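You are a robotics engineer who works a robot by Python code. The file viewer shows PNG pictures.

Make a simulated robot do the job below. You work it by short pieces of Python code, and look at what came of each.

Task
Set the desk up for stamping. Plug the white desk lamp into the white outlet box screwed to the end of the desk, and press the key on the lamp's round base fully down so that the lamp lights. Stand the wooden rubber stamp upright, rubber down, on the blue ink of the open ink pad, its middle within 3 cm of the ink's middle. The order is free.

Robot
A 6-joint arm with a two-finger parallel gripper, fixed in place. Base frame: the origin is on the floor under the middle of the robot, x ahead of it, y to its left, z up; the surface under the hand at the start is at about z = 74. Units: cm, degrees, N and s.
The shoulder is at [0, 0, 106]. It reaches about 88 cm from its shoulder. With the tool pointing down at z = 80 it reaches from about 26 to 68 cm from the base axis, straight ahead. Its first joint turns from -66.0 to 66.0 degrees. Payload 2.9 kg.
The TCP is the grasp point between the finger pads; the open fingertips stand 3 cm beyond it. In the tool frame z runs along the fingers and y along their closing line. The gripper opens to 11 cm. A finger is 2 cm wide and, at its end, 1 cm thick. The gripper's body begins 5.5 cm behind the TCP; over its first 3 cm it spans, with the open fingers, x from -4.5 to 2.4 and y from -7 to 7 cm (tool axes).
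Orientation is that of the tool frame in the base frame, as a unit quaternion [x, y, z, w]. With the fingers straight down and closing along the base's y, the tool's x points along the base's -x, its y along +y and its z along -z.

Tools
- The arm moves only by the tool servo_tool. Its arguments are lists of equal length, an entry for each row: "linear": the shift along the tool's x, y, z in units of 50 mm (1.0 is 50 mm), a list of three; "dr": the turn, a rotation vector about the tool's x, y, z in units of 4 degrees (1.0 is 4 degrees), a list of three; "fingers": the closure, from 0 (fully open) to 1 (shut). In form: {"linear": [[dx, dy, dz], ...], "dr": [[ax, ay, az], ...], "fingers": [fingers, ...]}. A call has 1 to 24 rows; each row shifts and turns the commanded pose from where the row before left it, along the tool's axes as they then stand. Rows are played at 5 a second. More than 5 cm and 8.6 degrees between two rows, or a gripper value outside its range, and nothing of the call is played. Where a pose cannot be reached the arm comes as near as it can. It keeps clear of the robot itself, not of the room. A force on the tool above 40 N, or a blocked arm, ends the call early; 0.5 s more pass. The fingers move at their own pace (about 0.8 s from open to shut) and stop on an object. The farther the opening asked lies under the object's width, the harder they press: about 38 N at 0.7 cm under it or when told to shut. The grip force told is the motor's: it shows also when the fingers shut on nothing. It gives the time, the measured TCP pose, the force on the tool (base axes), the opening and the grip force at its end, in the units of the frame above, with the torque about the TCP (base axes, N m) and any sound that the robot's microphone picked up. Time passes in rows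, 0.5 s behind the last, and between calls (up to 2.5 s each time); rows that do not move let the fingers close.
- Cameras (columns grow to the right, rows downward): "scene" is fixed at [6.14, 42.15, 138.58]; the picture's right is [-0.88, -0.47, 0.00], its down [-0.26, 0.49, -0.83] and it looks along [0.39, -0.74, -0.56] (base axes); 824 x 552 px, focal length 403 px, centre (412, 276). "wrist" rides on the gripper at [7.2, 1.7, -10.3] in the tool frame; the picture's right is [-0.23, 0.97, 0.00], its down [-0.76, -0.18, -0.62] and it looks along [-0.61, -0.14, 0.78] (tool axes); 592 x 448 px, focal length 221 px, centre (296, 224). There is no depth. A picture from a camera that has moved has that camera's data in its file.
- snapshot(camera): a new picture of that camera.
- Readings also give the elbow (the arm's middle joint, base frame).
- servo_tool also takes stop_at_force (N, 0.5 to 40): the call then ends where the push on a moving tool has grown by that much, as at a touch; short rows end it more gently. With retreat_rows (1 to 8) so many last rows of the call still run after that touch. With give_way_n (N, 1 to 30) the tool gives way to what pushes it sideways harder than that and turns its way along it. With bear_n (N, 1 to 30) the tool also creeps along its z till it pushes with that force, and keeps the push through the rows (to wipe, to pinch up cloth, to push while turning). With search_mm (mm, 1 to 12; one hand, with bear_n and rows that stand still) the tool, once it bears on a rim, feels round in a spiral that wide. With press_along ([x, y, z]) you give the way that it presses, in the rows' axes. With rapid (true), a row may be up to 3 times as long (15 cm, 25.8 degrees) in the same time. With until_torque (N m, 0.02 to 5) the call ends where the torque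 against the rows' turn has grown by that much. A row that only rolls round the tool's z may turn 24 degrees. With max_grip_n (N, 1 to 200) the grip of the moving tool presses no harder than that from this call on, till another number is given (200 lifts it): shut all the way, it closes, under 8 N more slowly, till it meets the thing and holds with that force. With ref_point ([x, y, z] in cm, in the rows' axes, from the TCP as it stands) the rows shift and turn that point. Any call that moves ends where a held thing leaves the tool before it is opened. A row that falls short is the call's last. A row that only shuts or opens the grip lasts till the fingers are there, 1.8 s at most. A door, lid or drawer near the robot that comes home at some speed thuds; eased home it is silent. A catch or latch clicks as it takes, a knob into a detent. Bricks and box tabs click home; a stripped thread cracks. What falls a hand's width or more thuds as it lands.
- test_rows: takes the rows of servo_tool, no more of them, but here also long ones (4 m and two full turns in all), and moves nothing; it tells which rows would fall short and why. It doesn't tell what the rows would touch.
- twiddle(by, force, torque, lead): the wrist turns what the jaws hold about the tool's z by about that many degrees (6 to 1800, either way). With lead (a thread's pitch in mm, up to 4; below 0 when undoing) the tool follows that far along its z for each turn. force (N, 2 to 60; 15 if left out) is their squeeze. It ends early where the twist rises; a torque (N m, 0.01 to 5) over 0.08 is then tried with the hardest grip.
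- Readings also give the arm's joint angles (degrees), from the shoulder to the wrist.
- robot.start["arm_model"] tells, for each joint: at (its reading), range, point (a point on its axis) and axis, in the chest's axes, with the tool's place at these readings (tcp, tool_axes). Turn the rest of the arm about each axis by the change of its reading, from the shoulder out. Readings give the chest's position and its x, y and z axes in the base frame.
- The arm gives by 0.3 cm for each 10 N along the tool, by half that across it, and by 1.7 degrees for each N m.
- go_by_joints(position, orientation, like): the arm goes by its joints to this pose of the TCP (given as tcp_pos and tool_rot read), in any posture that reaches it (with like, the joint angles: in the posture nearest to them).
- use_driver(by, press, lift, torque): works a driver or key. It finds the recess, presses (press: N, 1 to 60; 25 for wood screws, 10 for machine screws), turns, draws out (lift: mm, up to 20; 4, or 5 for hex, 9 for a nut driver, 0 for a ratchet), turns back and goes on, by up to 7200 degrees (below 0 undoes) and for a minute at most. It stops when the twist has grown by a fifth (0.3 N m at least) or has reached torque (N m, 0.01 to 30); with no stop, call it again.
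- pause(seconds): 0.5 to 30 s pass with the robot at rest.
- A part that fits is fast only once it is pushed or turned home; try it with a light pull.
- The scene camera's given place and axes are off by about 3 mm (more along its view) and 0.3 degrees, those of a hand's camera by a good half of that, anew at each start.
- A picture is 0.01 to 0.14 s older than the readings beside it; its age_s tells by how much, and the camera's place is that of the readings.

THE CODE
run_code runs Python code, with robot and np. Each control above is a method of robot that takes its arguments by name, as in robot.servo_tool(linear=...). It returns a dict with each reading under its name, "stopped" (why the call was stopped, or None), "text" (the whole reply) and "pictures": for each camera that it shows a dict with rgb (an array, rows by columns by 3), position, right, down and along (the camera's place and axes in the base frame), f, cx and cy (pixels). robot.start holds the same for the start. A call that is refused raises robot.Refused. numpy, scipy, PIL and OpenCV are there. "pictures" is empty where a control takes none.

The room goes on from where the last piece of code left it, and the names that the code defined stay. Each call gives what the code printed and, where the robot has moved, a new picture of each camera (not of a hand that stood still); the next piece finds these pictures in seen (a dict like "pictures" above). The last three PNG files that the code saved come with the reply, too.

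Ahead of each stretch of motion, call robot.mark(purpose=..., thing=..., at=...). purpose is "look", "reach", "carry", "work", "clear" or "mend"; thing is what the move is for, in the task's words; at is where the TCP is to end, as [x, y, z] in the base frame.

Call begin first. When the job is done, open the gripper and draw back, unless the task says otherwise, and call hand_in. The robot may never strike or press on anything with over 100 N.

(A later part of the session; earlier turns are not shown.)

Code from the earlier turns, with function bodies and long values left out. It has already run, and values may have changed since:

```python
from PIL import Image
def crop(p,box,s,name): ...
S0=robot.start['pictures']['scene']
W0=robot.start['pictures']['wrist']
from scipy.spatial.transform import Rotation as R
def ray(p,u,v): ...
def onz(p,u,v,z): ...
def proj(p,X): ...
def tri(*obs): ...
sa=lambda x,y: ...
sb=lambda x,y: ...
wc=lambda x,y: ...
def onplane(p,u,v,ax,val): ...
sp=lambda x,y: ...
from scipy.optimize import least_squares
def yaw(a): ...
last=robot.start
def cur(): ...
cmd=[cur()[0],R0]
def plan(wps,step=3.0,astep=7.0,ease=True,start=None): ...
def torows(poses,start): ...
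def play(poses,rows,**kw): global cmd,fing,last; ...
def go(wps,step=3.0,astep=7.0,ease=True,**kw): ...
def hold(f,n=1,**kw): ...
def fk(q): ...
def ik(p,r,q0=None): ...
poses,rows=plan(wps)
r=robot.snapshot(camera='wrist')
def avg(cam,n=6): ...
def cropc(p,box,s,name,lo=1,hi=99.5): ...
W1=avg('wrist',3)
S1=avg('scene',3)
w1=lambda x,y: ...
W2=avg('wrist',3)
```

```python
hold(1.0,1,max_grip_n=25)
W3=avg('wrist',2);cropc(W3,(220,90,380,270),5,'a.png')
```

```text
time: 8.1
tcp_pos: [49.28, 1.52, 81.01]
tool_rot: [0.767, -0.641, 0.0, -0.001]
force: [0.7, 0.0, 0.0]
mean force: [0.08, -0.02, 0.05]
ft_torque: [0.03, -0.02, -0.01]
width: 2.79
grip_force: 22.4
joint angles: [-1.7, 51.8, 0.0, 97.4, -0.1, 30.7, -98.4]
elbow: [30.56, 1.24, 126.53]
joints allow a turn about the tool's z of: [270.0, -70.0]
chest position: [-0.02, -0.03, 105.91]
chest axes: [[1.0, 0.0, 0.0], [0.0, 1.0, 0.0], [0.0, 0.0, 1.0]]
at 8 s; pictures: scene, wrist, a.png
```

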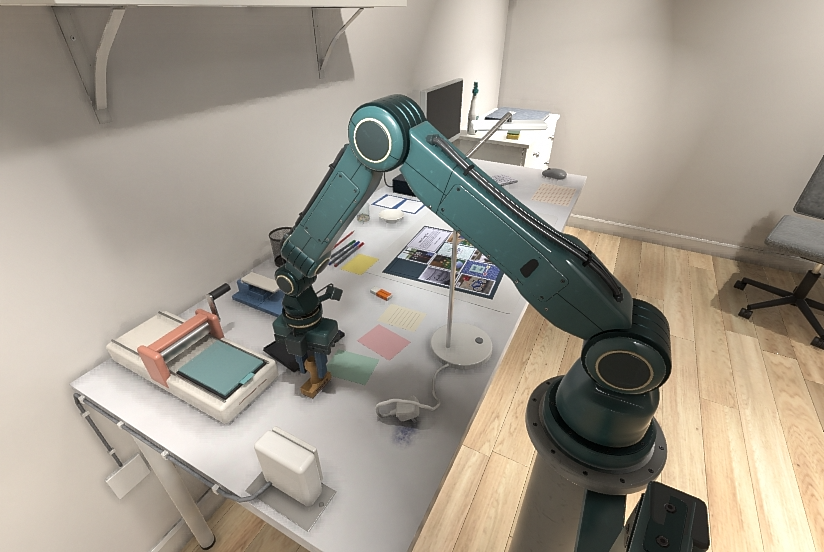

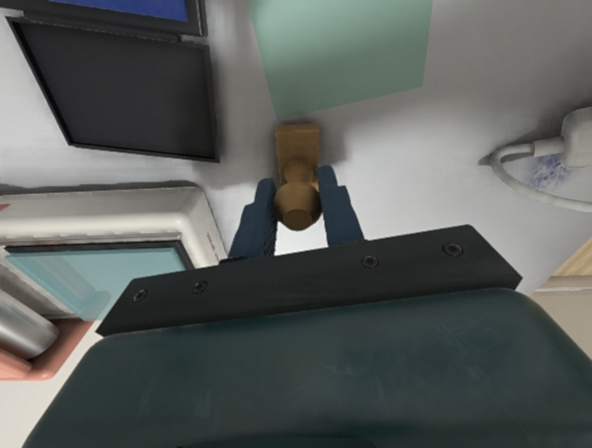

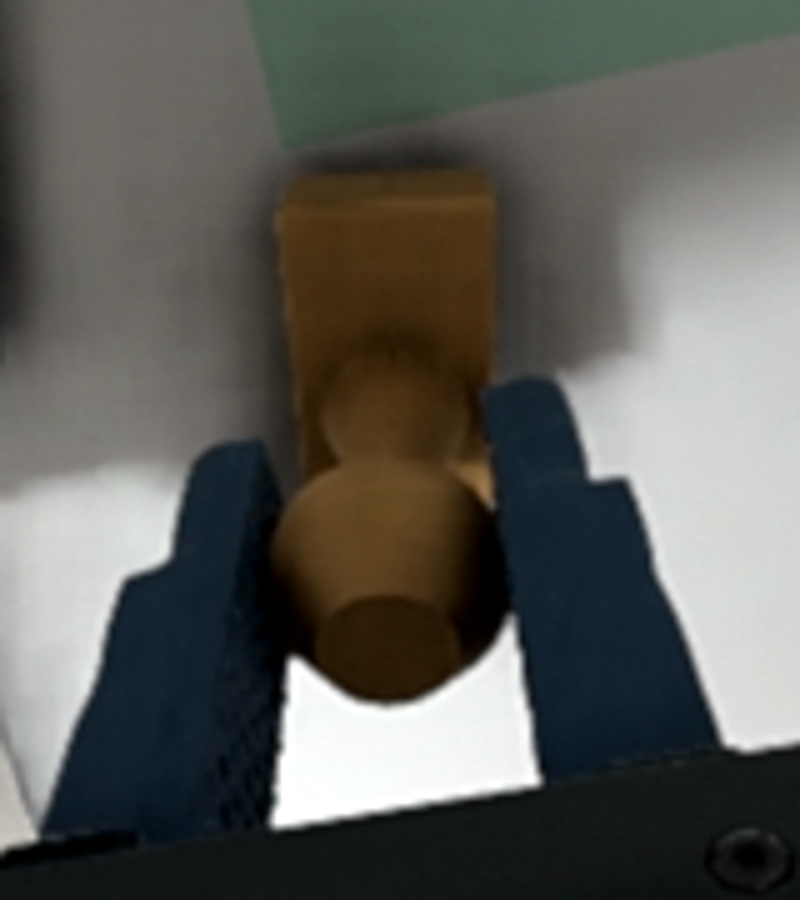

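```python
robot.mark(purpose='carry',thing='wooden rubber stamp',at=[59.2,-11.1,82.2])
go([((49.5,1.1,85.0),yaw(95)),((54.5,-5,87),yaw(50)),((58.9,-10.7,85.6),yaw(6)),((59.2,-11.1,83.8),yaw(0))],step=2.5,astep=8)
W4=avg('wrist',2);S4=avg('scene',2);cropc(W4,(180,60,420,270),4,'a.png');crop(S4,(260,270,380,380),8,'b.png')
```

```text
time: 11.7
tcp_pos: [59.15, -11.07, 83.61]
tool_rot: [-0.001, 1.0, -0.001, -0.001]
force: [0.4, 0.3, 0.4]
ft_torque: [-0.03, 0.02, 0.05]
width: 2.79
grip_force: 22.7
joint angles: [10.6, 61.9, 0.0, 66.2, 0.1, 52.0, -10.8]
elbow: [33.02, -6.26, 120.61]
joints allow a turn about the tool's z of: [180.0, -160.0]
chest position: [-0.02, -0.03, 105.91]
chest axes: [[1.0, 0.0, 0.0], [0.0, 1.0, 0.0], [0.0, 0.0, 1.0]]
at 12 s; pictures: scene, wrist, a.png, b.png
```

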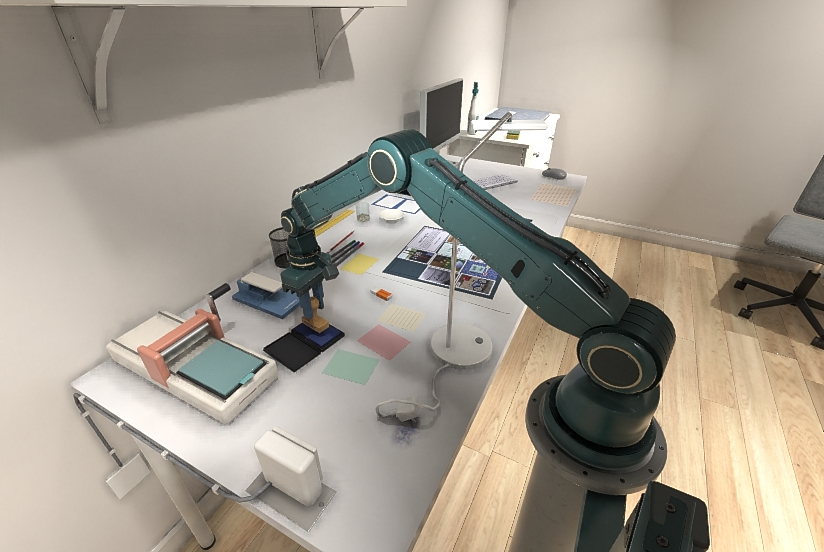

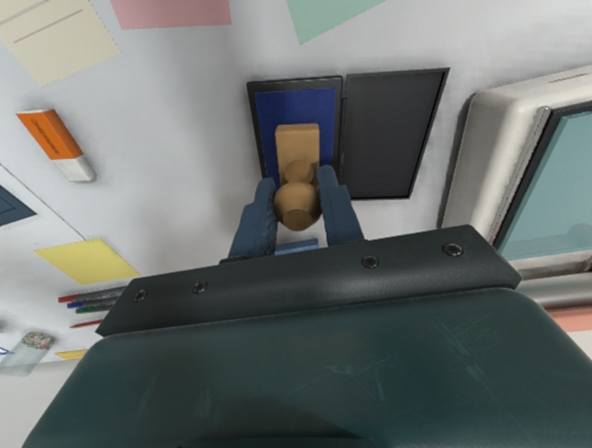

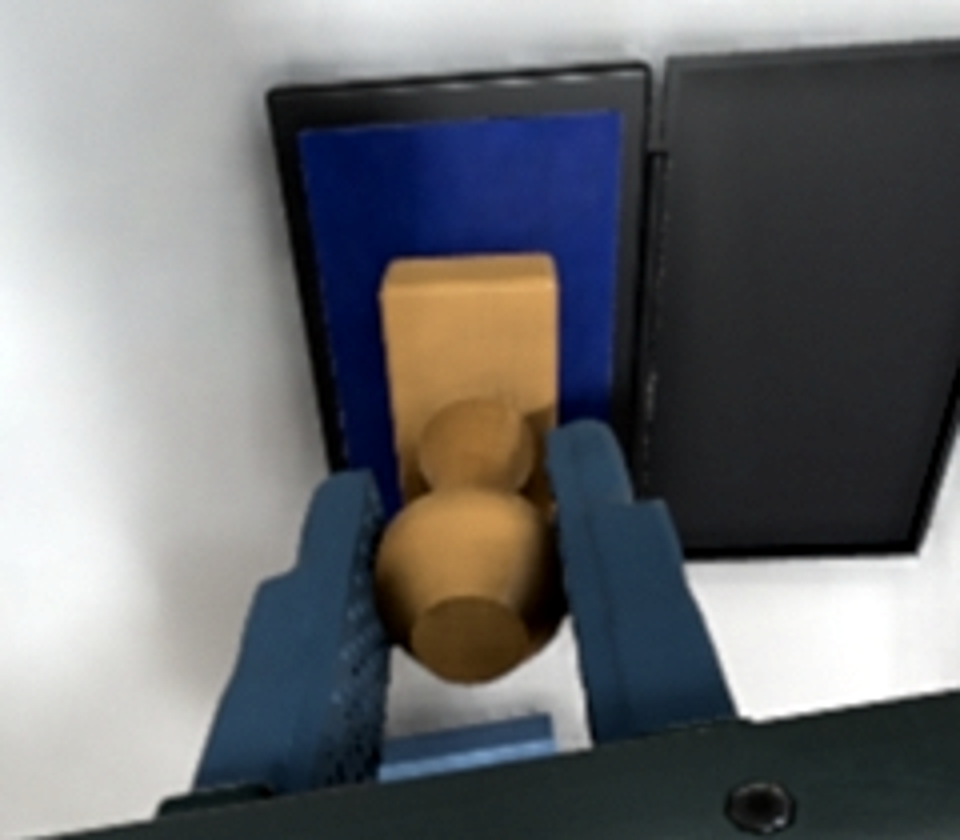

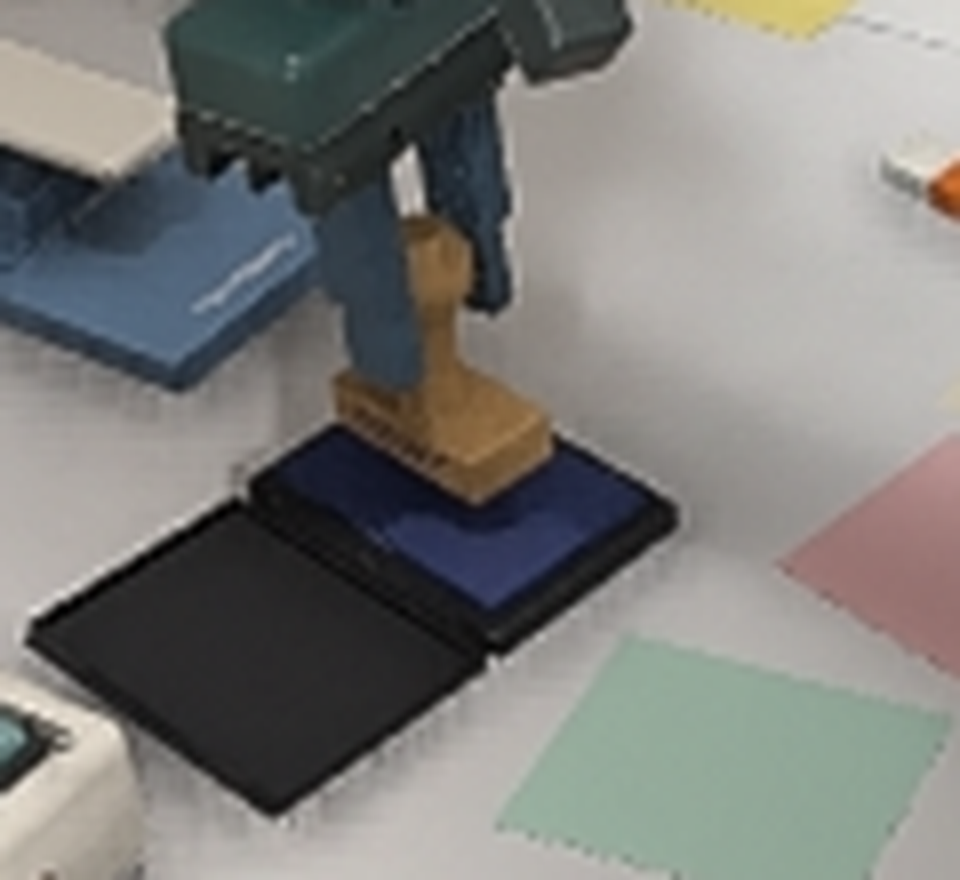

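```python
print(tri((W4,180+620/4,60+112/4),sa(407,224),w1(570,66)),tri((W4,180+300/4,60+130/4),sa(484,172)))
go([((59.2,-11.1,81.9),yaw(0))],step=0.2,ease=False,stop_at_force=3)
```

```text
(array([54.79, -7.21, 75.42]), [0.12, 0.23, 0.16]) (array([ 53.76, -12.88,  75.27]), [0.16, 0.16])
time: 13.9
tcp_pos: [59.28, -11.3, 82.44]
tool_rot: [-0.003, 1.0, -0.001, -0.001]
force: [0.1, -0.8, 0.3]
ft_torque: [-0.04, 0.02, -0.01]
width: 2.79
grip_force: 22.5
joint angles: [10.6, 63.3, 0.0, 65.7, 0.1, 51.1, -10.9]
elbow: [33.35, -6.34, 119.67]
joints allow a turn about the tool's z of: [180.0, -160.0]
chest position: [-0.02, -0.03, 105.91]
chest axes: [[1.0, 0.0, 0.0], [0.0, 1.0, 0.0], [0.0, 0.0, 1.0]]
stopped in row 8: the force on the tool changed by as much as was asked; the commanded pose now lies on the row's line, as far along as the tool got
at 14 s; pictures: scene, wrist
```

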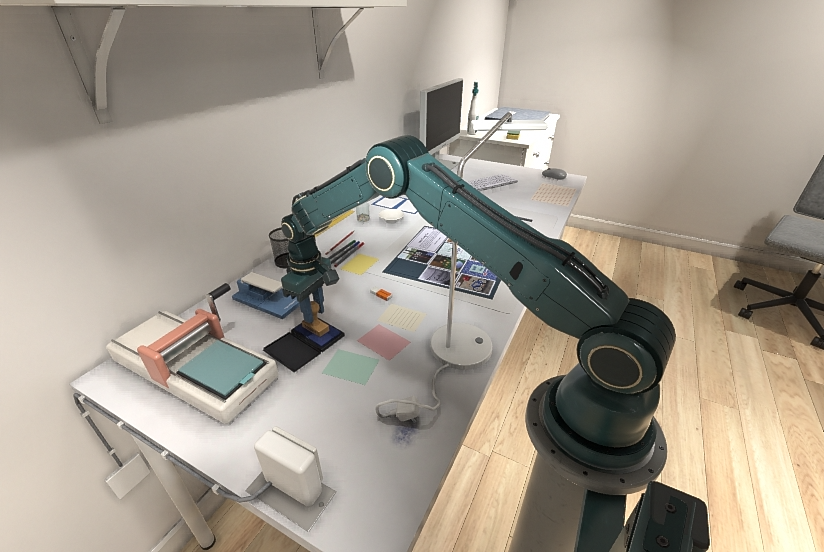

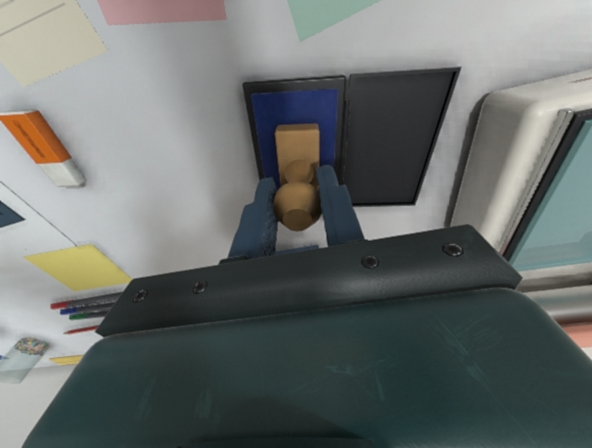

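```python
cmd=[np.array([59.2,-11.1,82.44]),yaw(0)]
wa=lambda x,y:(W1,410+x/7,30+y/7)
sq=lambda x,y:(S1,365+x/14,385+y/14)
w2=lambda x,y:(W2,400+x/5,y/5)
cw=np.array([(290,550),(220,548),(165,575),(138,630),(170,695),(280,745),(430,762),(600,755),(780,720),(930,665),(1030,600),(1085,480),(1050,330),(1075,190),(1085,80),(1055,0)],float)
cs=np.array([(350,395),(250,440),(190,400),(170,320),(210,265),(300,235),(390,210),(500,217),(620,235),(720,265),(800,295),(900,315),(945,345),(1000,300),(1045,240),(1000,180),(960,100),(960,0),(975,-120),(1050,-220),(1160,-280)],float)
def dens(c,n=30): return np.concatenate([np.linspace(c[i],c[i+1],n,endpoint=False) for i in range(len(c)-1)])
csd=dens(cs)
for a in cw:
    res=[tri(wa(*a),sq(*b)) for b in csd];e=np.array([r[1][0]+1e-4*i/len(csd) for i,r in enumerate(res)])
    c=[i for i in range(len(e)) if e[i]==e[max(0,i-20):i+20].min() and e[i]<0.3 and res[i][0][2]>73]
    print(a,[(round(i/30,1),res[i][0],round(e[i],2)) for i in c])
print('relief end',tri(wa(290,550),w2(660,745),sq(350,395)),tri(wa(290,550),w2(660,745)))
print('relief root',tri(wa(410,525),w2(790,730)))
print('corner back +w',tri(wa(440,625),w2(830,830),sq(445,395)))
print('corner front +w',tri(wa(760,545),sq(690,385)))
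print('corner front -w',tri(wa(785,285),sq(680,150)))
```

```text
[290. 550.] [(5.4, array([33.16,  0.27, 77.27]), np.float64(0.01))]
[220. 548.] [(0.0, array([32.67,  0.78, 74.65]), np.float64(0.01)), (4.9, array([33.84,  0.32, 76.67]), np.float64(0.0))]
[165. 575.] [(0.5, array([33.23,  1.2 , 74.32]), np.float64(0.0)), (4.3, array([34.41,  0.71, 76.43]), np.float64(0.01))]
[138. 630.] [(1.0, array([33.54,  1.97, 74.55]), np.float64(0.0)), (3.6, array([34.62,  1.45, 76.52]), np.float64(0.0))]
[170. 695.] [(1.3, array([33.37,  2.68, 75.76]), np.float64(0.0)), (3.4, array([34.26,  2.2 , 77.31]), np.float64(0.0))]
[280. 745.] [(0.6, array([32.16,  3.14, 77.1 ]), np.float64(0.0)), (4.2, array([33.38,  2.51, 78.94]), np.float64(0.01))]
[430. 762.] [(0.0, array([30.95,  3.15, 78.56]), np.float64(0.19)), (5.2, array([32.03,  2.44, 80.2 ]), np.float64(0.0))]
[600. 755.] [(6.3, array([30.52,  2.15, 81.12]), np.float64(0.01))]
[780. 720.] [(7.6, array([28.68,  1.72, 81.42]), np.float64(0.01))]
[930. 665.] [(9.0, array([26.92,  1.21, 81.18]), np.float64(0.0))]
[1030.  600.] [(10.3, array([25.57,  0.65, 80.63]), np.float64(0.0))]
[1085.  480.] [(12.1, array([24.43, -0.44, 79.33]), np.float64(0.0))]
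[1050.  330.] [(12.7, array([24.66, -1.97, 77.97]), np.float64(0.0))]
[1075.  190.] [(13.5, array([24.69, -3.42, 77.29]), np.float64(0.01))]
[1085.   80.] [(14.0, array([24.8 , -4.48, 76.68]), np.float64(0.06)), (15.5, array([25.88, -4.57, 77.89]), np.float64(0.0))]
[1055.    0.] [(16.1, array([26.56, -5.35, 77.69]), np.float64(0.0))]
relief end (array([32.15,  0.91, 75.46]), [0.26, 0.18, 0.41]) (array([32.28,  0.66, 75.82]), [0.06, 0.06])
relief root (array([30.7 ,  0.43, 75.96]), [0.11, 0.11])
corner back +w (array([30.5 ,  1.59, 77.03]), [0.15, 0.03, 0.18])
corner front +w (array([27.35,  0.58, 78.09]), [0.27, 0.27])
corner front -w (array([29.06, -2.49, 78.45]), [0.33, 0.33])
at 14 s; pictures: none, as the robot has not moved
```

```python
def ori(psi,tilt): # tilt>0: fingers lean away from the camera's side
    return yaw(psi)*R.from_euler('y',-tilt,degrees=True)
print(ori(20,10).apply([0,0,1]))
for t in (0,5,10,15):
    tip=np.array([28.8,-0.4,76.6]);r=ori(20,t);print(t,ik(tip-3*r.apply([0,0,1]),r))
print(ik(np.array([29.5,-1.5,86.5]),ori(20,4)))
robot.mark(purpose='clear',thing='wooden rubber stamp',at=[58.8,-11.0,88.5])
hold(0.55,1)
poses,rows=plan([((59.1,-11.1,87.2),yaw(0)),((55,-10,89.5),yaw(3)),((36,-3.5,89),ori(17,3)),((29.5,-1.5,86.5),ori(20,4))],step=2.8)
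robot.mark(purpose='reach',thing="white desk lamp's plug",at=[28.5,-0.5,79.6])
play(poses,rows)
W5=avg('wrist',4);S5=avg('scene',3);cropc(W5,(180,20,420,230),4.5,'a.png');crop(S5,(260,270,380,380),8,'b.png')
```

```text
[ 0.16  0.06 -0.98]
0 (array([  0.74,  42.43,   0.  , 139.41,  -0.  ,  -1.85, -20.75]), 1.5802484317785034e-14)
5 (array([  2.7 ,  42.51,   0.  , 142.82,  -1.96,  -9.94, -22.96]), 5.319743834111669e-10)
10 (array([  5.05,  43.25,   0.  , 146.03,  -4.44, -18.31, -26.12]), 3.72620391060119e-10)
15 (array([  7.88,  44.82,   0.  , 147.  ,  -7.64, -24.04, -30.3 ]), 0.9368090029698589)
(array([  4.31,  28.35,   0.  , 141.69,  -1.66,   6.31, -24.09]), 3.458393068392127e-14)
time: 14.6
tcp_pos: [59.28, -11.3, 82.44]
tool_rot: [-0.003, 1.0, -0.001, -0.001]
force: [0.0, 0.1, 0.0]
mean force: [-0.01, -0.1, -0.05]
ft_torque: [0.0, -0.01, 0.0]
width: 4.99
grip_force: 0.1
joint angles: [10.6, 63.3, 0.0, 65.7, 0.1, 51.1, -10.9]
elbow: [33.35, -6.34, 119.67]
joints allow a turn about the tool's z of: [180.0, -160.0]
chest position: [-0.02, -0.03, 105.91]
chest axes: [[1.0, 0.0, 0.0], [0.0, 1.0, 0.0], [0.0, 0.0, 1.0]]
time: 18.2
tcp_pos: [29.36, -1.48, 86.59]
tool_rot: [-0.171, 0.985, 0.005, 0.033]
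force: [0.3, -0.5, 0.1]
ft_torque: [-0.02, -0.01, 0.01]
width: 4.99
grip_force: 0.0
joint angles: [4.3, 28.4, 0.0, 141.9, -1.5, 6.1, -23.9]
elbow: [19.98, -1.64, 137.09]
joints allow a turn about the tool's z of: [190.0, -140.0]
chest position: [-0.02, -0.03, 105.91]
chest axes: [[1.0, 0.0, 0.0], [0.0, 1.0, 0.0], [0.0, 0.0, 1.0]]
at 18 s; pictures: scene, wrist, a.png, b.png
```

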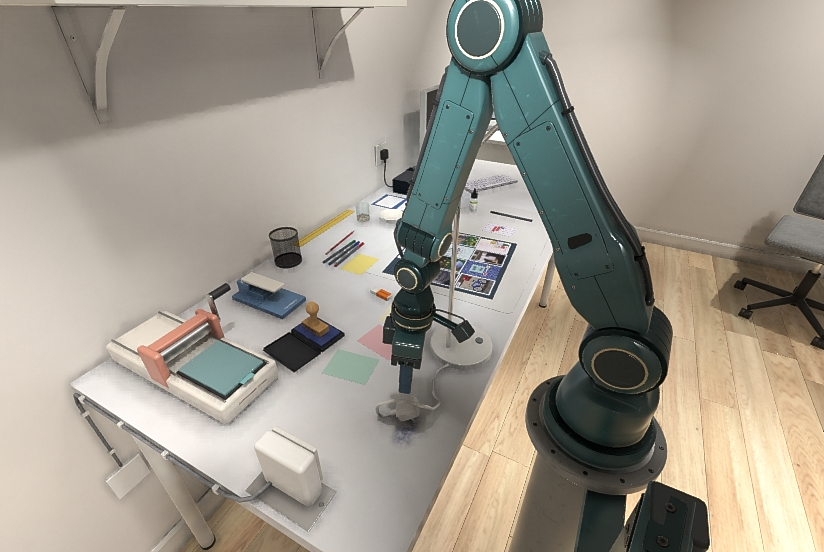

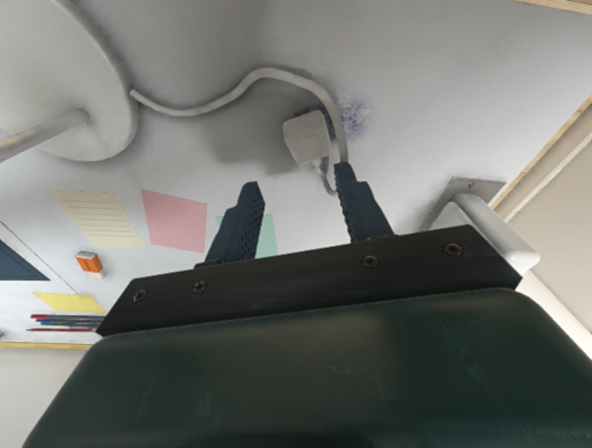

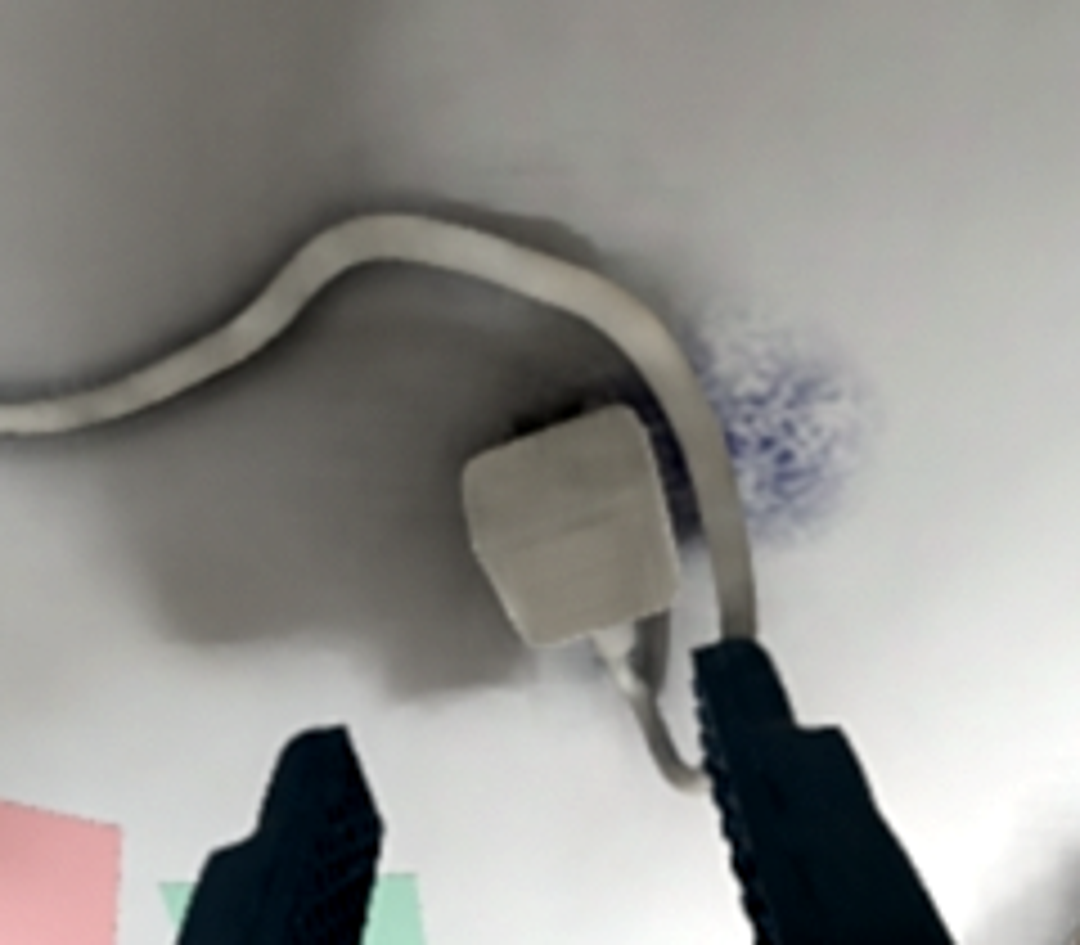

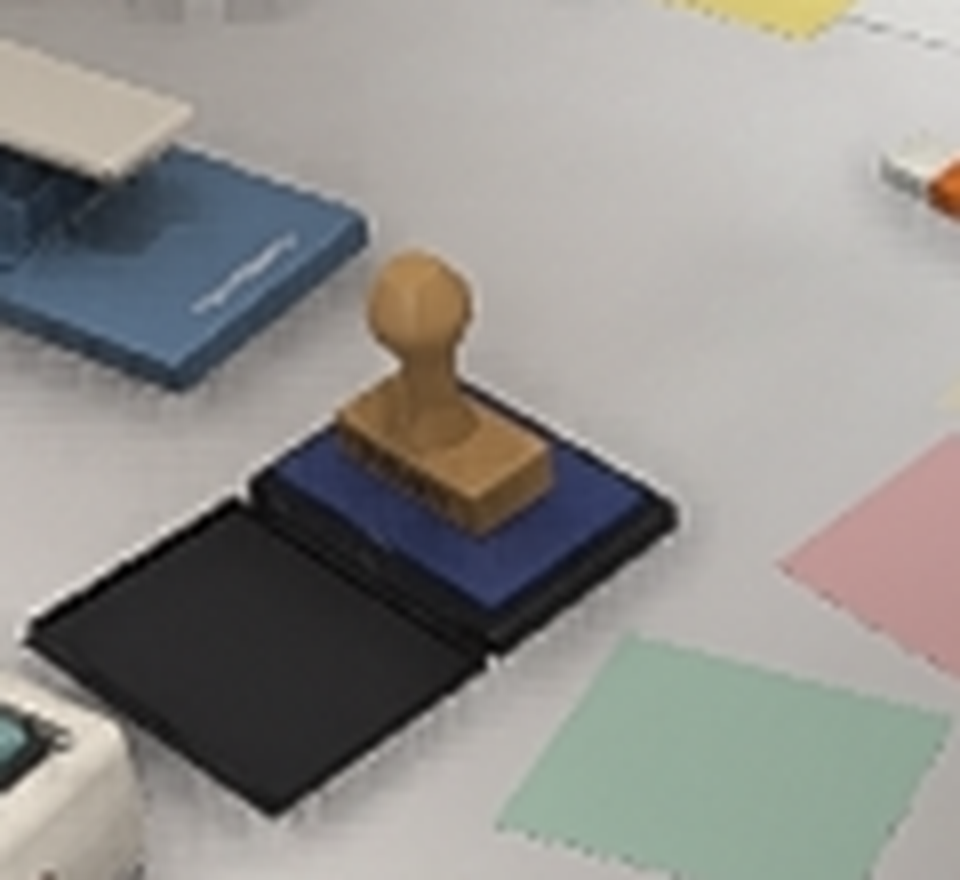

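```python
cropc(W5,(270,95,350,185),12,'a.png',5,99)
cropc(W1,(440,55,535,130),12,'b.png',5,99)
Sm=dict(S0);Sm['rgb']=np.mean([S1['rgb'],S4['rgb'],S0['rgb']],axis=0).astype(np.uint8)
cropc(Sm,(380,388,430,430),22,'c.png',1,97)
```

```text
at 18 s; pictures: a.png, b.png, c.png
```

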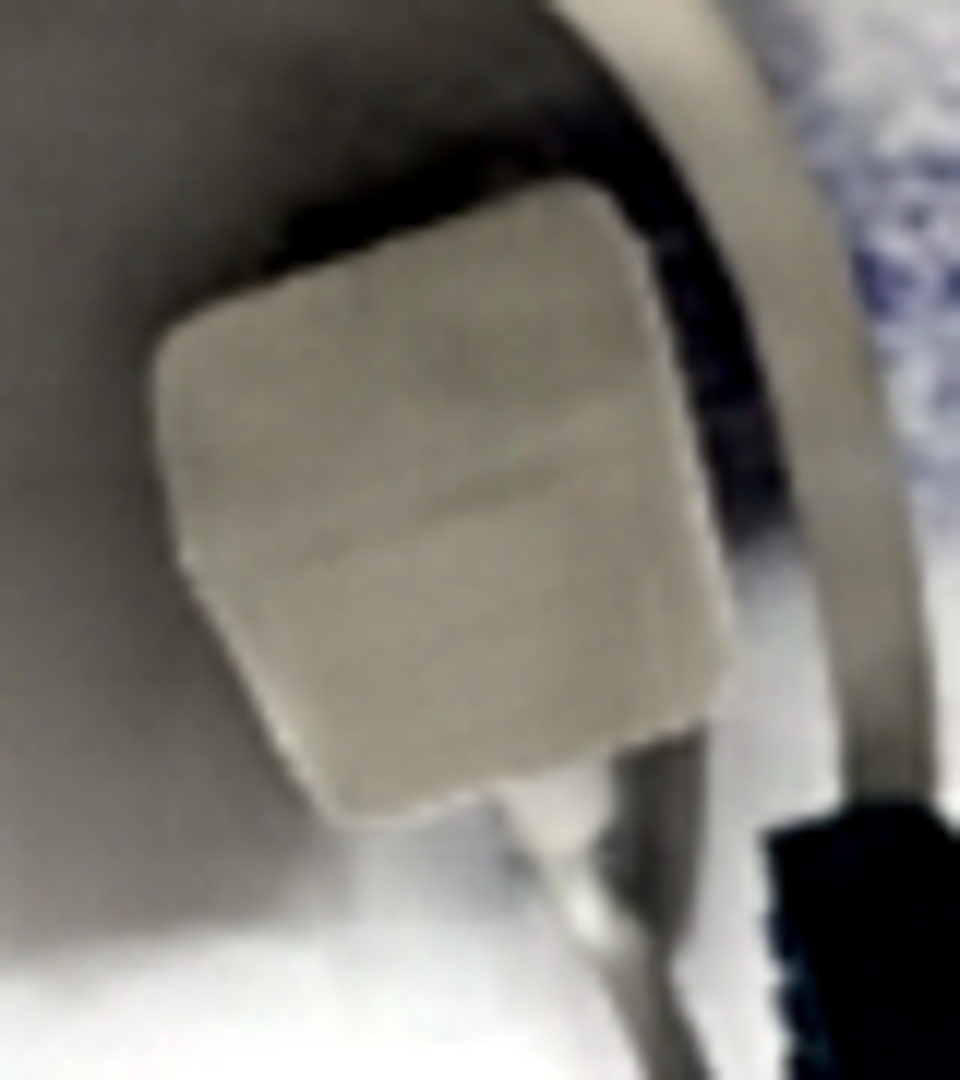

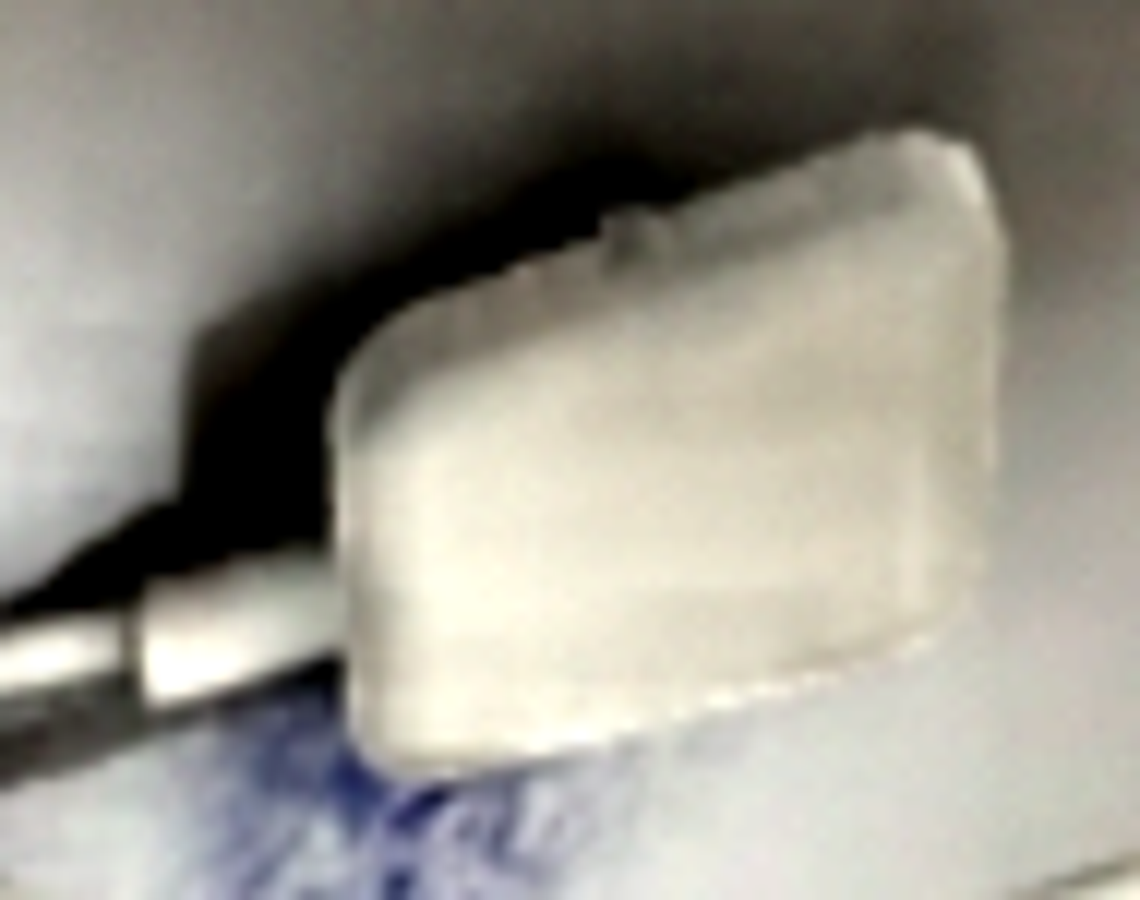

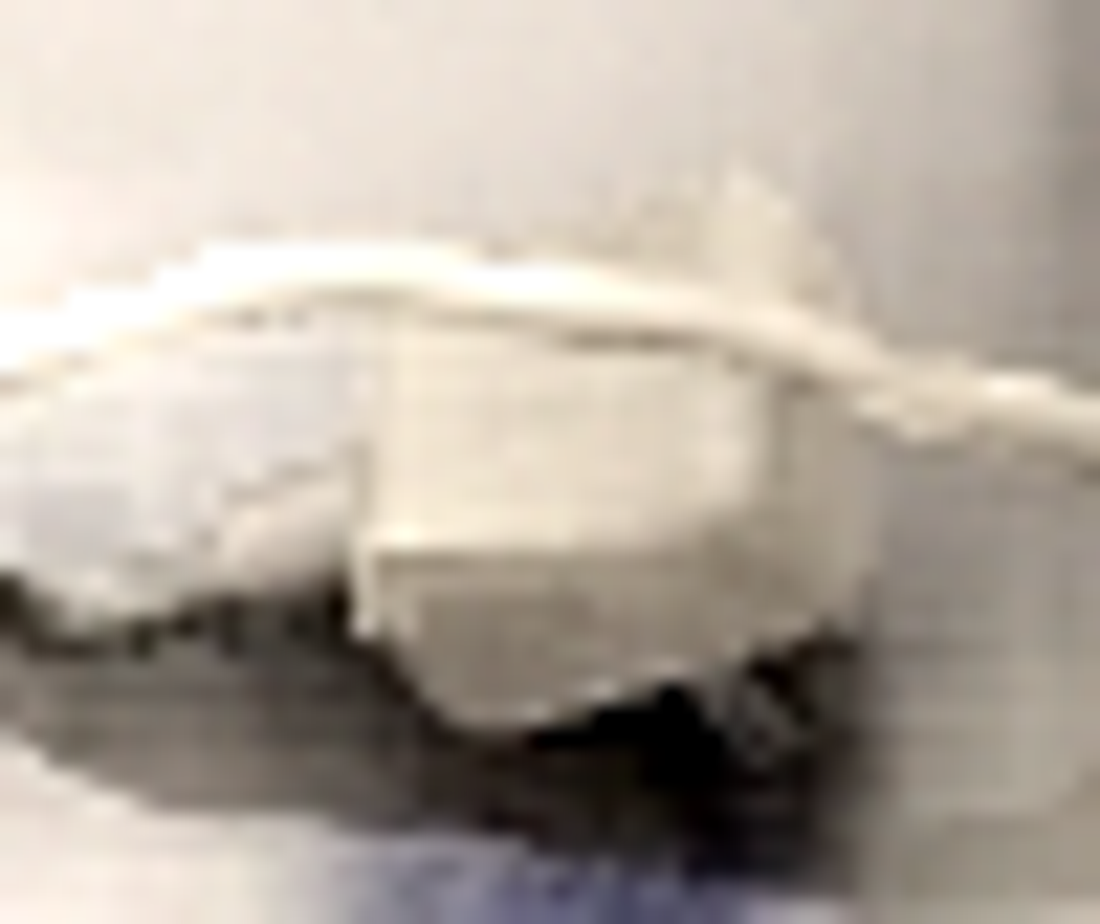

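```python
from scipy.spatial import ConvexHull
from PIL import ImageDraw
def projN(p,X):
    d=np.atleast_2d(X)-p['position'];w=d@p['along']
    return np.c_[p['cx']+p['f']*(d@p['right'])/w,p['cy']+p['f']*(d@p['down'])/w]
def body(L,Wd,T,r,rb):
    # plug frame: x=c (lead), y=w, z=-p (back); origin at middle of the pin face
    pts=[]
    for sx in(-1,1):
        for sy in(-1,1):
            for a in np.linspace(0,np.pi/2,5):
                for z,ins in [(0,0),(T-rb,0),(T-rb*.3,rb*.3),(T,rb)]:
                    pts.append([sx*(L/2-r+(r-ins)*np.cos(a)),sy*(Wd/2-r+(r-ins)*np.sin(a)),z])
    return np.array(pts)
def sd(P2,obs):
    h=ConvexHull(P2);return (obs@h.equations[:,:2].T+h.equations[:,2]).max(axis=1)
o5=np.array([(175,328),(280,280),(400,232),(520,186),(590,180),(645,250),(680,385),(712,520),(735,640),(700,712),(620,742),(470,795),(350,826),(280,745),(225,645),(182,560),(163,460),(153,380)])/12+[270,95]
o1=np.array([(335,400),(385,322),(500,272),(590,238),(750,180),(890,128),(965,145),(1005,250),(998,450),(975,610),(900,655),(750,700),(570,750),(430,780),(355,740),(338,540)])/12+[440,55]
o2=np.array([(795,640),(810,585),(860,548),(950,530),(800,800),(840,835),(930,828)])/5+[400,0]
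os_=np.array([(375,340),(365,480),(358,620),(450,715),(520,728),(650,682),(830,620),(875,560),(870,420),(820,250),(740,170),(620,215)])/22+[380,388]
def pose(x): return np.array(x[:3]),R.from_euler('ZYX',x[3:6],degrees=True)
def res(x):
    t,r=pose(x);B=t+r.apply(body(*x[6:11]));out=[]
    for p,o,w,off in[(W5,o5,1,[0,0]),(W1,o1,1,x[11:13]),(W2,o2,.6,x[13:15]),(S1,os_,1,x[15:17])]:
        out+=list(w*sd(projN(p,B)+off,o))
    pc,pl=x[17],x[18]
    out+=list(projN(W1,t+r.apply([pc,-.95,-pl+.2]))[0]+x[11:13]-(np.array([635,240])/12+[440,55]))
    out+=list(projN(S1,t+r.apply([pc,.95,-pl+.2]))[0]+x[15:17]-(np.array([765,730])/22+[380,388]))
    E=t+r.apply([x[19],0,x[20]])
    out+=list(projN(W1,E)[0]+x[11:13]-(np.array([140,648])/12+[440,55]))+list(projN(W2,E)[0]+x[13:15]-[532,149])
    out+=list(x[11:17]/1.5)+[x[5]/2,(pl-1.9)/.15,((t+r.apply([pc,0,-pl+.2]))[2]-74.2)/.15,(x[9]-.5)/.2,(x[10]-.3)/.2]
    return np.array(out)
x0=np.r_[28.7,-.5,76,20,25,0,3.6,3.5,2.3,.5,.3,np.zeros(6),0,1.9,3.4,1.2]
s=least_squares(res,x0);print(s.x,np.abs(s.fun).max(),s.cost);PX=s.x
def overlay(p,box,sc,name,hulls=(),lines=(),pts=(),lo=2,hi=99):
    cropc(p,box,sc,name,lo,hi);im=Image.open(name);d=ImageDraw.Draw(im);f=lambda X:(projN(p,X)-box[:2])*sc
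    for B in hulls:
        q=f(B);h=ConvexHull(q);d.line([tuple(q[i]) for i in list(h.vertices)+[h.vertices[0]]],fill='red')
    for l in lines: d.line([tuple(a) for a in f(np.array(l))],fill='lime')
    for X in pts:
        a=f(np.array(X))[0];d.ellipse([a[0]-4,a[1]-4,a[0]+4,a[1]+4],outline='cyan')
    im.save(name)
t,r=pose(PX);B=t+r.apply(body(*PX[6:11]));ln=[t+r.apply([[PX[17],s_*.95,0],[PX[17],s_*.95,-PX[18]]]) for s_ in(-1,1)]+[t+r.apply([[PX[6]/2,0,PX[20]],[PX[19],0,PX[20]]])]
overlay(W5,(270,95,350,185),10,'a.png',[B],ln);overlay(W1,(440,55,535,130),10,'b.png',[B],ln);overlay(Sm,(380,388,430,430),18,'c.png',[B],ln)
```

```text
[28.6  -0.56 75.99 25.91 28.71 -0.28  4.01  3.59  1.86  0.6   0.3   0.45
 -2.48  0.85 -1.28 -2.16 -0.62 -0.03  2.06  3.46  1.15] 1.6533307019261942 6.858299481419689
at 18 s; pictures: a.png, b.png, c.png
```

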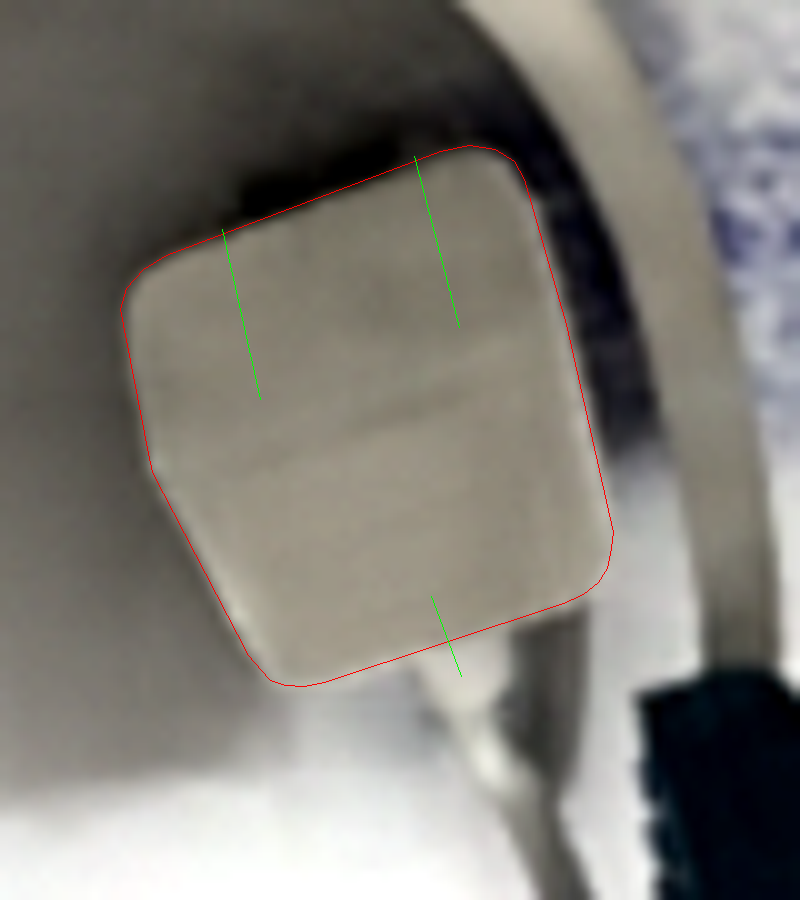

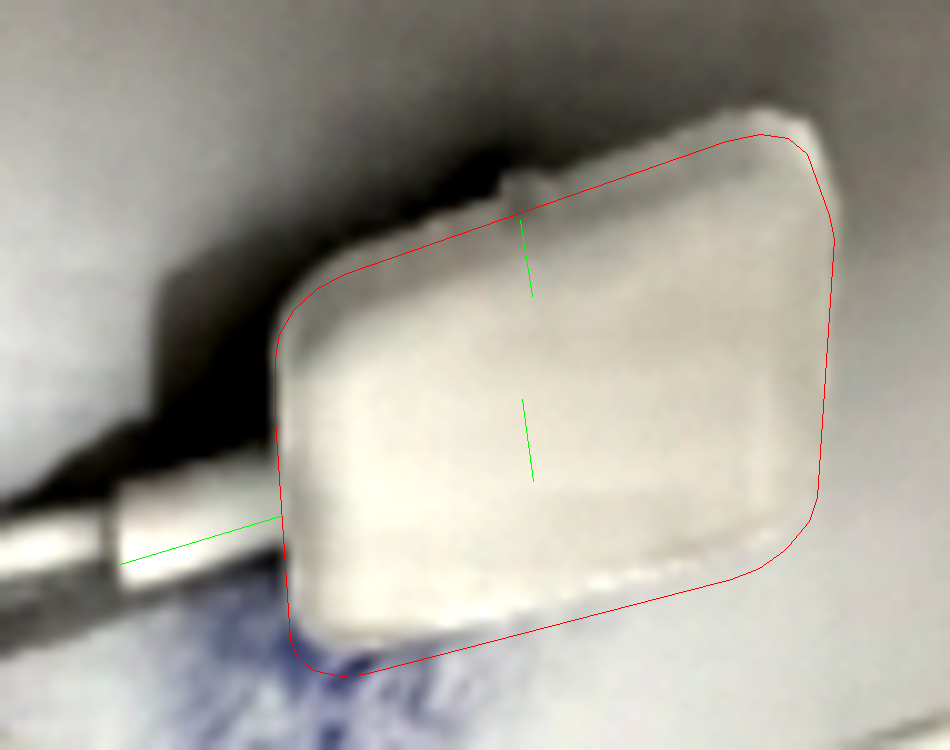

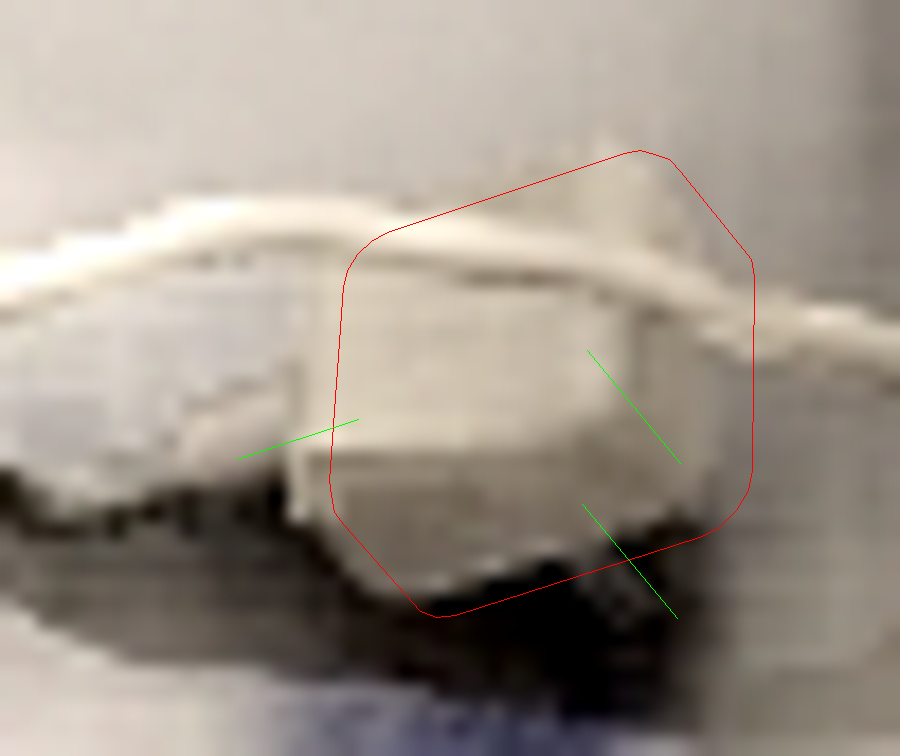

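```python
from scipy.ndimage import map_coordinates, gaussian_filter
import cv2
polys={'green':[sa(636,279),sa(579,379),None,sa(474,237)],'pink':[sa(763,209),sa(678,281),sa(551,203),sa(637,138)],'lined':[wc(146,458),wc(279,418),wc(312,597),wc(190,630)],'yellow':[(W4,35,250),(W4,100,238),(W4,140,275),(W4,80,286)]}
P3={k:np.array([onz(*(q or w1(703,224)),74.03)[:2] for q in v]) for k,v in polys.items()}
print(P3)
def corr(p,e):
    M=np.c_[p['right'],p['down'],p['along']];M2=M@R.from_rotvec(np.radians(e[3:6])).as_matrix()
    q=dict(p);q['position']=p['position']+M@e[:3];q['right'],q['down'],q['along']=M2.T;q['f']=p['f']*(1+(e[6]/100 if len(e)>6 else 0));return q
def edgepts(p,A,B,n=24,rad=4,thr=4,dark=True,t0=.08):
    ts=np.linspace(t0,1-t0,n);X=A+ts[:,None]*(B-A)
    if ((X-p['position'])@p['along']).min()<1: return np.zeros((0,2))
    q=projN(p,X);d=q[-1]-q[0];d/=np.linalg.norm(d);nn=np.array([-d[1],d[0]]);H,Wd=p['rgb'].shape[:2];out=[]
    im=p['rgb'].astype(float);ss=np.arange(-rad-1,rad+1.01,.25)
    for a in q:
        if not(rad+2<a[0]<Wd-rad-2 and rad+2<a[1]<H-rad-2):continue
        pr=np.mean([[map_coordinates(im[...,c],[(a+k*d)[1]+ss*nn[1]-.5,(a+k*d)[0]+ss*nn[0]-.5],order=1) for c in range(3)] for k in(-1,0,1)],axis=0)
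        if dark and pr.mean(0).min()<75: continue
        if dark: pr=pr-pr.mean(0)*0.8
        g=np.linalg.norm(pr[:,8:]-pr[:,:-8],axis=0);i=g.argmax()
        if g[i]<thr or i<3 or i>len(g)-4:continue
        lo,hi=max(0,i-6),min(len(g),i+7);w=np.clip(g[lo:hi]-.6*g[i],0,None)
        out.append(a+nn*(w@ss[4:-4][lo:hi])/w.sum())
    return np.array(out).reshape(-1,2)
views={'W0':W0,'W1':W1,'W2':W2,'W4':W4,'W5':W5,'S':Sm};keys=list(P3)
EW=np.zeros(7);ES=np.zeros(7);Z=74.03;DV={k:np.zeros(6) for k in views}
def bundle(sp=.05,sr=.15):
    global EW,ES,Z,P3,DV
    wv=[k for k in views if k!='S']
    def cam(k,ew,es,dv): return corr(views[k],es) if k=='S' else corr(views[k],ew+np.r_[dv[k],0])
    obs=[]
    for k in views:
        DV.setdefault(k,np.zeros(6));p=cam(k,EW,ES,DV)
        for j,n in enumerate(keys):
            for i in range(4):
                e=edgepts(p,np.r_[P3[n][i],Z],np.r_[P3[n][(i+1)%4],Z])
                if len(e)>5:obs.append((k,j,i,e))
    def un(x): return x[:7],x[7:14],x[14],x[15:47].reshape(4,4,2),{k:x[47+6*i:53+6*i] for i,k in enumerate(wv)}
    def f(x):
        ew,es,z,P,dv=un(x);cs={k:cam(k,ew,es,dv) for k in views};out=[]
        for k,j,i,e in obs:
            a,b=projN(cs[k],np.array([np.r_[P[j,i],z],np.r_[P[j,(i+1)%4],z]]));d=(b-a)/np.linalg.norm(b-a)
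            out.append(((e-a)@[-d[1],d[0]])/.7)
        o=np.concatenate(out);o=np.sign(o)*np.sqrt(np.log1p(o**2))
        return np.r_[o,ew/[.17,.17,.25,.17,.17,.17,.3],es/[.3,.3,.5,.3,.3,.3,.3],(z-74)/.5,np.concatenate([dv[k]/np.r_[[sp]*3,[sr]*3] for k in wv])]
    s=least_squares(f,np.r_[EW,ES,Z,np.array([P3[n] for n in keys]).ravel(),np.concatenate([DV[k] for k in wv])])
    EW,ES,Z,P,DV=un(s.x);P3={n:P[j] for j,n in enumerate(keys)}
    sg=np.sqrt(np.diag(np.linalg.inv(s.jac.T@s.jac)))
    print('rms',np.sqrt(np.mean(s.fun**2)).round(3),len(obs),'\nEW',EW,sg[:7],'\nES',ES,'Z',round(Z,2))
for i in range(2):bundle()
print(DV,{n:np.linalg.norm(P3[n]-np.roll(P3[n],1,0),axis=1) for n in keys})
```

```text
{'green': array([[ 42.19, -10.6 ],
       [ 41.06,  -3.22],
       [ 50.5 ,  -2.  ],
       [ 52.04,  -9.1 ]]), 'pink': array([[ 38.62, -18.77],
       [ 40.07, -11.55],
       [ 49.76, -13.47],
       [ 48.37, -20.72]]), 'lined': array([[ 39.55, -29.82],
       [ 39.25, -22.49],
       [ 49.24, -21.85],
       [ 49.59, -29.37]]), 'yellow': array([[ 63.97, -46.52],
       [ 64.09, -36.86],
       [ 71.38, -36.72],
       [ 71.6 , -47.11]])}
rms 0.172 55 
EW [ 0.    0.07  0.06  0.02 -0.03  0.03  0.08] [0.06 0.12 0.15 0.11 0.1  0.11 0.24] 
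ES [ 0.2   0.05 -0.05 -0.02  0.05 -0.16 -0.04] Z 73.87
rms 0.196 56 
EW [ 0.    0.06  0.08  0.01 -0.05  0.03  0.04] [0.06 0.12 0.15 0.11 0.1  0.11 0.24] 
ES [ 0.18  0.04 -0.05 -0.01  0.07 -0.14 -0.01] Z 73.9
{'W0': array([ 0.  , -0.01, -0.  ,  0.03,  0.  ,  0.03]), 'W1': array([-0.01,  0.04,  0.01, -0.15, -0.03, -0.02]), 'W2': array([ 0.01, -0.06,  0.02,  0.09, -0.01,  0.01]), 'W4': array([ 0.  ,  0.01, -0.01,  0.04,  0.06, -0.09]), 'W5': array([-0.01,  0.03, -0.01, -0.  , -0.06,  0.09])} {'green': array([10.17,  7.63, 10.19,  7.61]), 'pink': array([10.16,  7.63, 10.15,  7.63]), 'lined': array([10.18,  7.64, 10.17,  7.62]), 'yellow': array([ 7.45, 10.13,  7.44, 10.06])}
at 18 s; pictures: none, as the robot has not moved
```

```python
RAW=dict(views)
def cw_(k): return corr(views[k],EW+np.r_[DV[k],0])
W0,W1,W2,W4,W5=[cw_(k) for k in('W0','W1','W2','W4','W5')]
S0=corr(robot.start['pictures']['scene'],ES);S1=corr(dict(robot.start['pictures']['scene'],rgb=S1['rgb']),ES);Sm=corr(views['S'],ES)
s=least_squares(res,x0);print(s.x,np.abs(s.fun).max(),s.cost);PX=s.x
c5=np.array([(620,660),(655,735),(690,778),(745,740),(738,630),(725,520),(700,430),(660,350),(600,298),(500,262),(400,236),(330,255),(270,310),(220,352),(120,398),(0,418)])/4.5+[180,20]
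c5=np.r_[c5,[(165,110),(148,102),(132,92)]]
csd=dens(cs);cord=[]
for a in c5:
    rs=[tri((W5,*a),sq(*b)) for b in csd];e=np.array([r[1][0]+1e-4*i/len(csd) for i,r in enumerate(rs)])
    c=[i for i in range(len(e)) if e[i]==e[max(0,i-20):i+20].min() and e[i]<0.3 and rs[i][0][2]>73]
    print(a,[(round(i/30,1),rs[i][0],round(float(e[i]),2)) for i in c])
print('exit',tri((W5,132,92),sa(912,298)))
crop(W5,(410,160,550,280),8,'a.png');crop(Sm,(235,415,345,540),8,'b.png');crop(W5,(0,0,200,200),5,'c.png')
```

```text
[28.72 -0.56 75.97 26.1  28.5  -0.03  3.99  3.57  1.87  0.6   0.3   0.08
 -0.24  0.8  -0.93  0.08 -0.02 -0.04  2.05  3.44  1.12] 1.0738108043719308 3.30582981466531
[317.78 166.67] [(0.5, array([32.69,  1.35, 74.72]), 0.0), (6.8, array([30.38,  0.53, 79.24]), 0.0)]
[325.56 183.33] [(2.3, array([33.91,  2.32, 75.96]), 0.0), (5.4, array([31.92,  1.53, 79.26]), 0.0)]
[333.33 192.89] [(3.6, array([33.39,  2.7 , 78.46]), 0.0)]
[345.56 184.44] [(1.9, array([32.68,  3.85, 77.87]), 0.0), (5.9, array([30.52,  2.59, 81.48]), 0.0)]
[344. 160.] [(7.5, array([28.45,  1.89, 81.63]), 0.01)]
[341.11 135.56] [(8.7, array([26.84,  1.31, 81.35]), 0.0), (18.0, array([24.28, -0.41, 87.9 ]), 0.25)]
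[335.56 115.56] [(9.8, array([25.8 ,  0.76, 80.73]), 0.0), (17.6, array([24.14, -0.55, 86.87]), 0.0), (18.7, array([23.63, -0.95, 88.74]), 0.0)]
[326.67  97.78] [(10.7, array([24.97,  0.06, 80.07]), 0.01), (16.1, array([24.16, -0.56, 83.91]), 0.0), (19.4, array([23.  , -1.47, 89.5 ]), 0.01)]
[313.33  86.22] [(11.5, array([24.61, -0.81, 78.89]), 0.0), (15.3, array([24.02, -1.15, 82.26]), 0.01), (19.8, array([22.74, -1.9 , 89.57]), 0.0)]
[291.11  78.22] [(12.5, array([24.56, -2.35, 77.37]), 0.0), (14.7, array([24.14, -2.39, 80.05]), 0.0), (20.0, array([22.69, -2.51, 89.22]), 0.01)]
[268.89  72.44] [(13.7, array([24.46, -4.01, 76.9 ]), 0.0), (20.0, array([22.83, -3.16, 88.52]), 0.11)]
[253.33  76.67] [(13.3, array([25.3 , -5.49, 74.27]), 0.0), (14.3, array([25.02, -5.28, 75.88]), 0.0), (20.0, array([23.07, -3.71, 87.9 ]), 0.08)]
[240.    88.89] [(15.2, array([26.15, -6.5 , 75.13]), 0.0), (19.8, array([23.62, -4.36, 86.89]), 0.01)]
[228.89  98.22] [(15.9, array([27.09, -7.6 , 74.63]), 0.0), (19.5, array([24.33, -5.12, 85.52]), 0.01)]
[206.67 108.44] [(17.2, array([28.02, -9.52, 75.03]), 0.0), (19.1, array([25.78, -7.15, 82.43]), 0.0)]
[180.   112.89] [(18.0, array([ 29.28, -12.75,  73.18]), 0.0)]
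[165. 110.] [(18.6, array([ 29.05, -13.93,  73.55]), 0.0)]
[148. 102.] [(19.4, array([ 28.19, -14.71,  74.6 ]), 0.0)]
[132.  92.] [(20.0, array([ 27.66, -15.92,  74.41]), 0.07)]
exit (array([ 27.45, -15.51,  75.09]), [0.05, 0.05])
at 18 s; pictures: a.png, b.png, c.png
```

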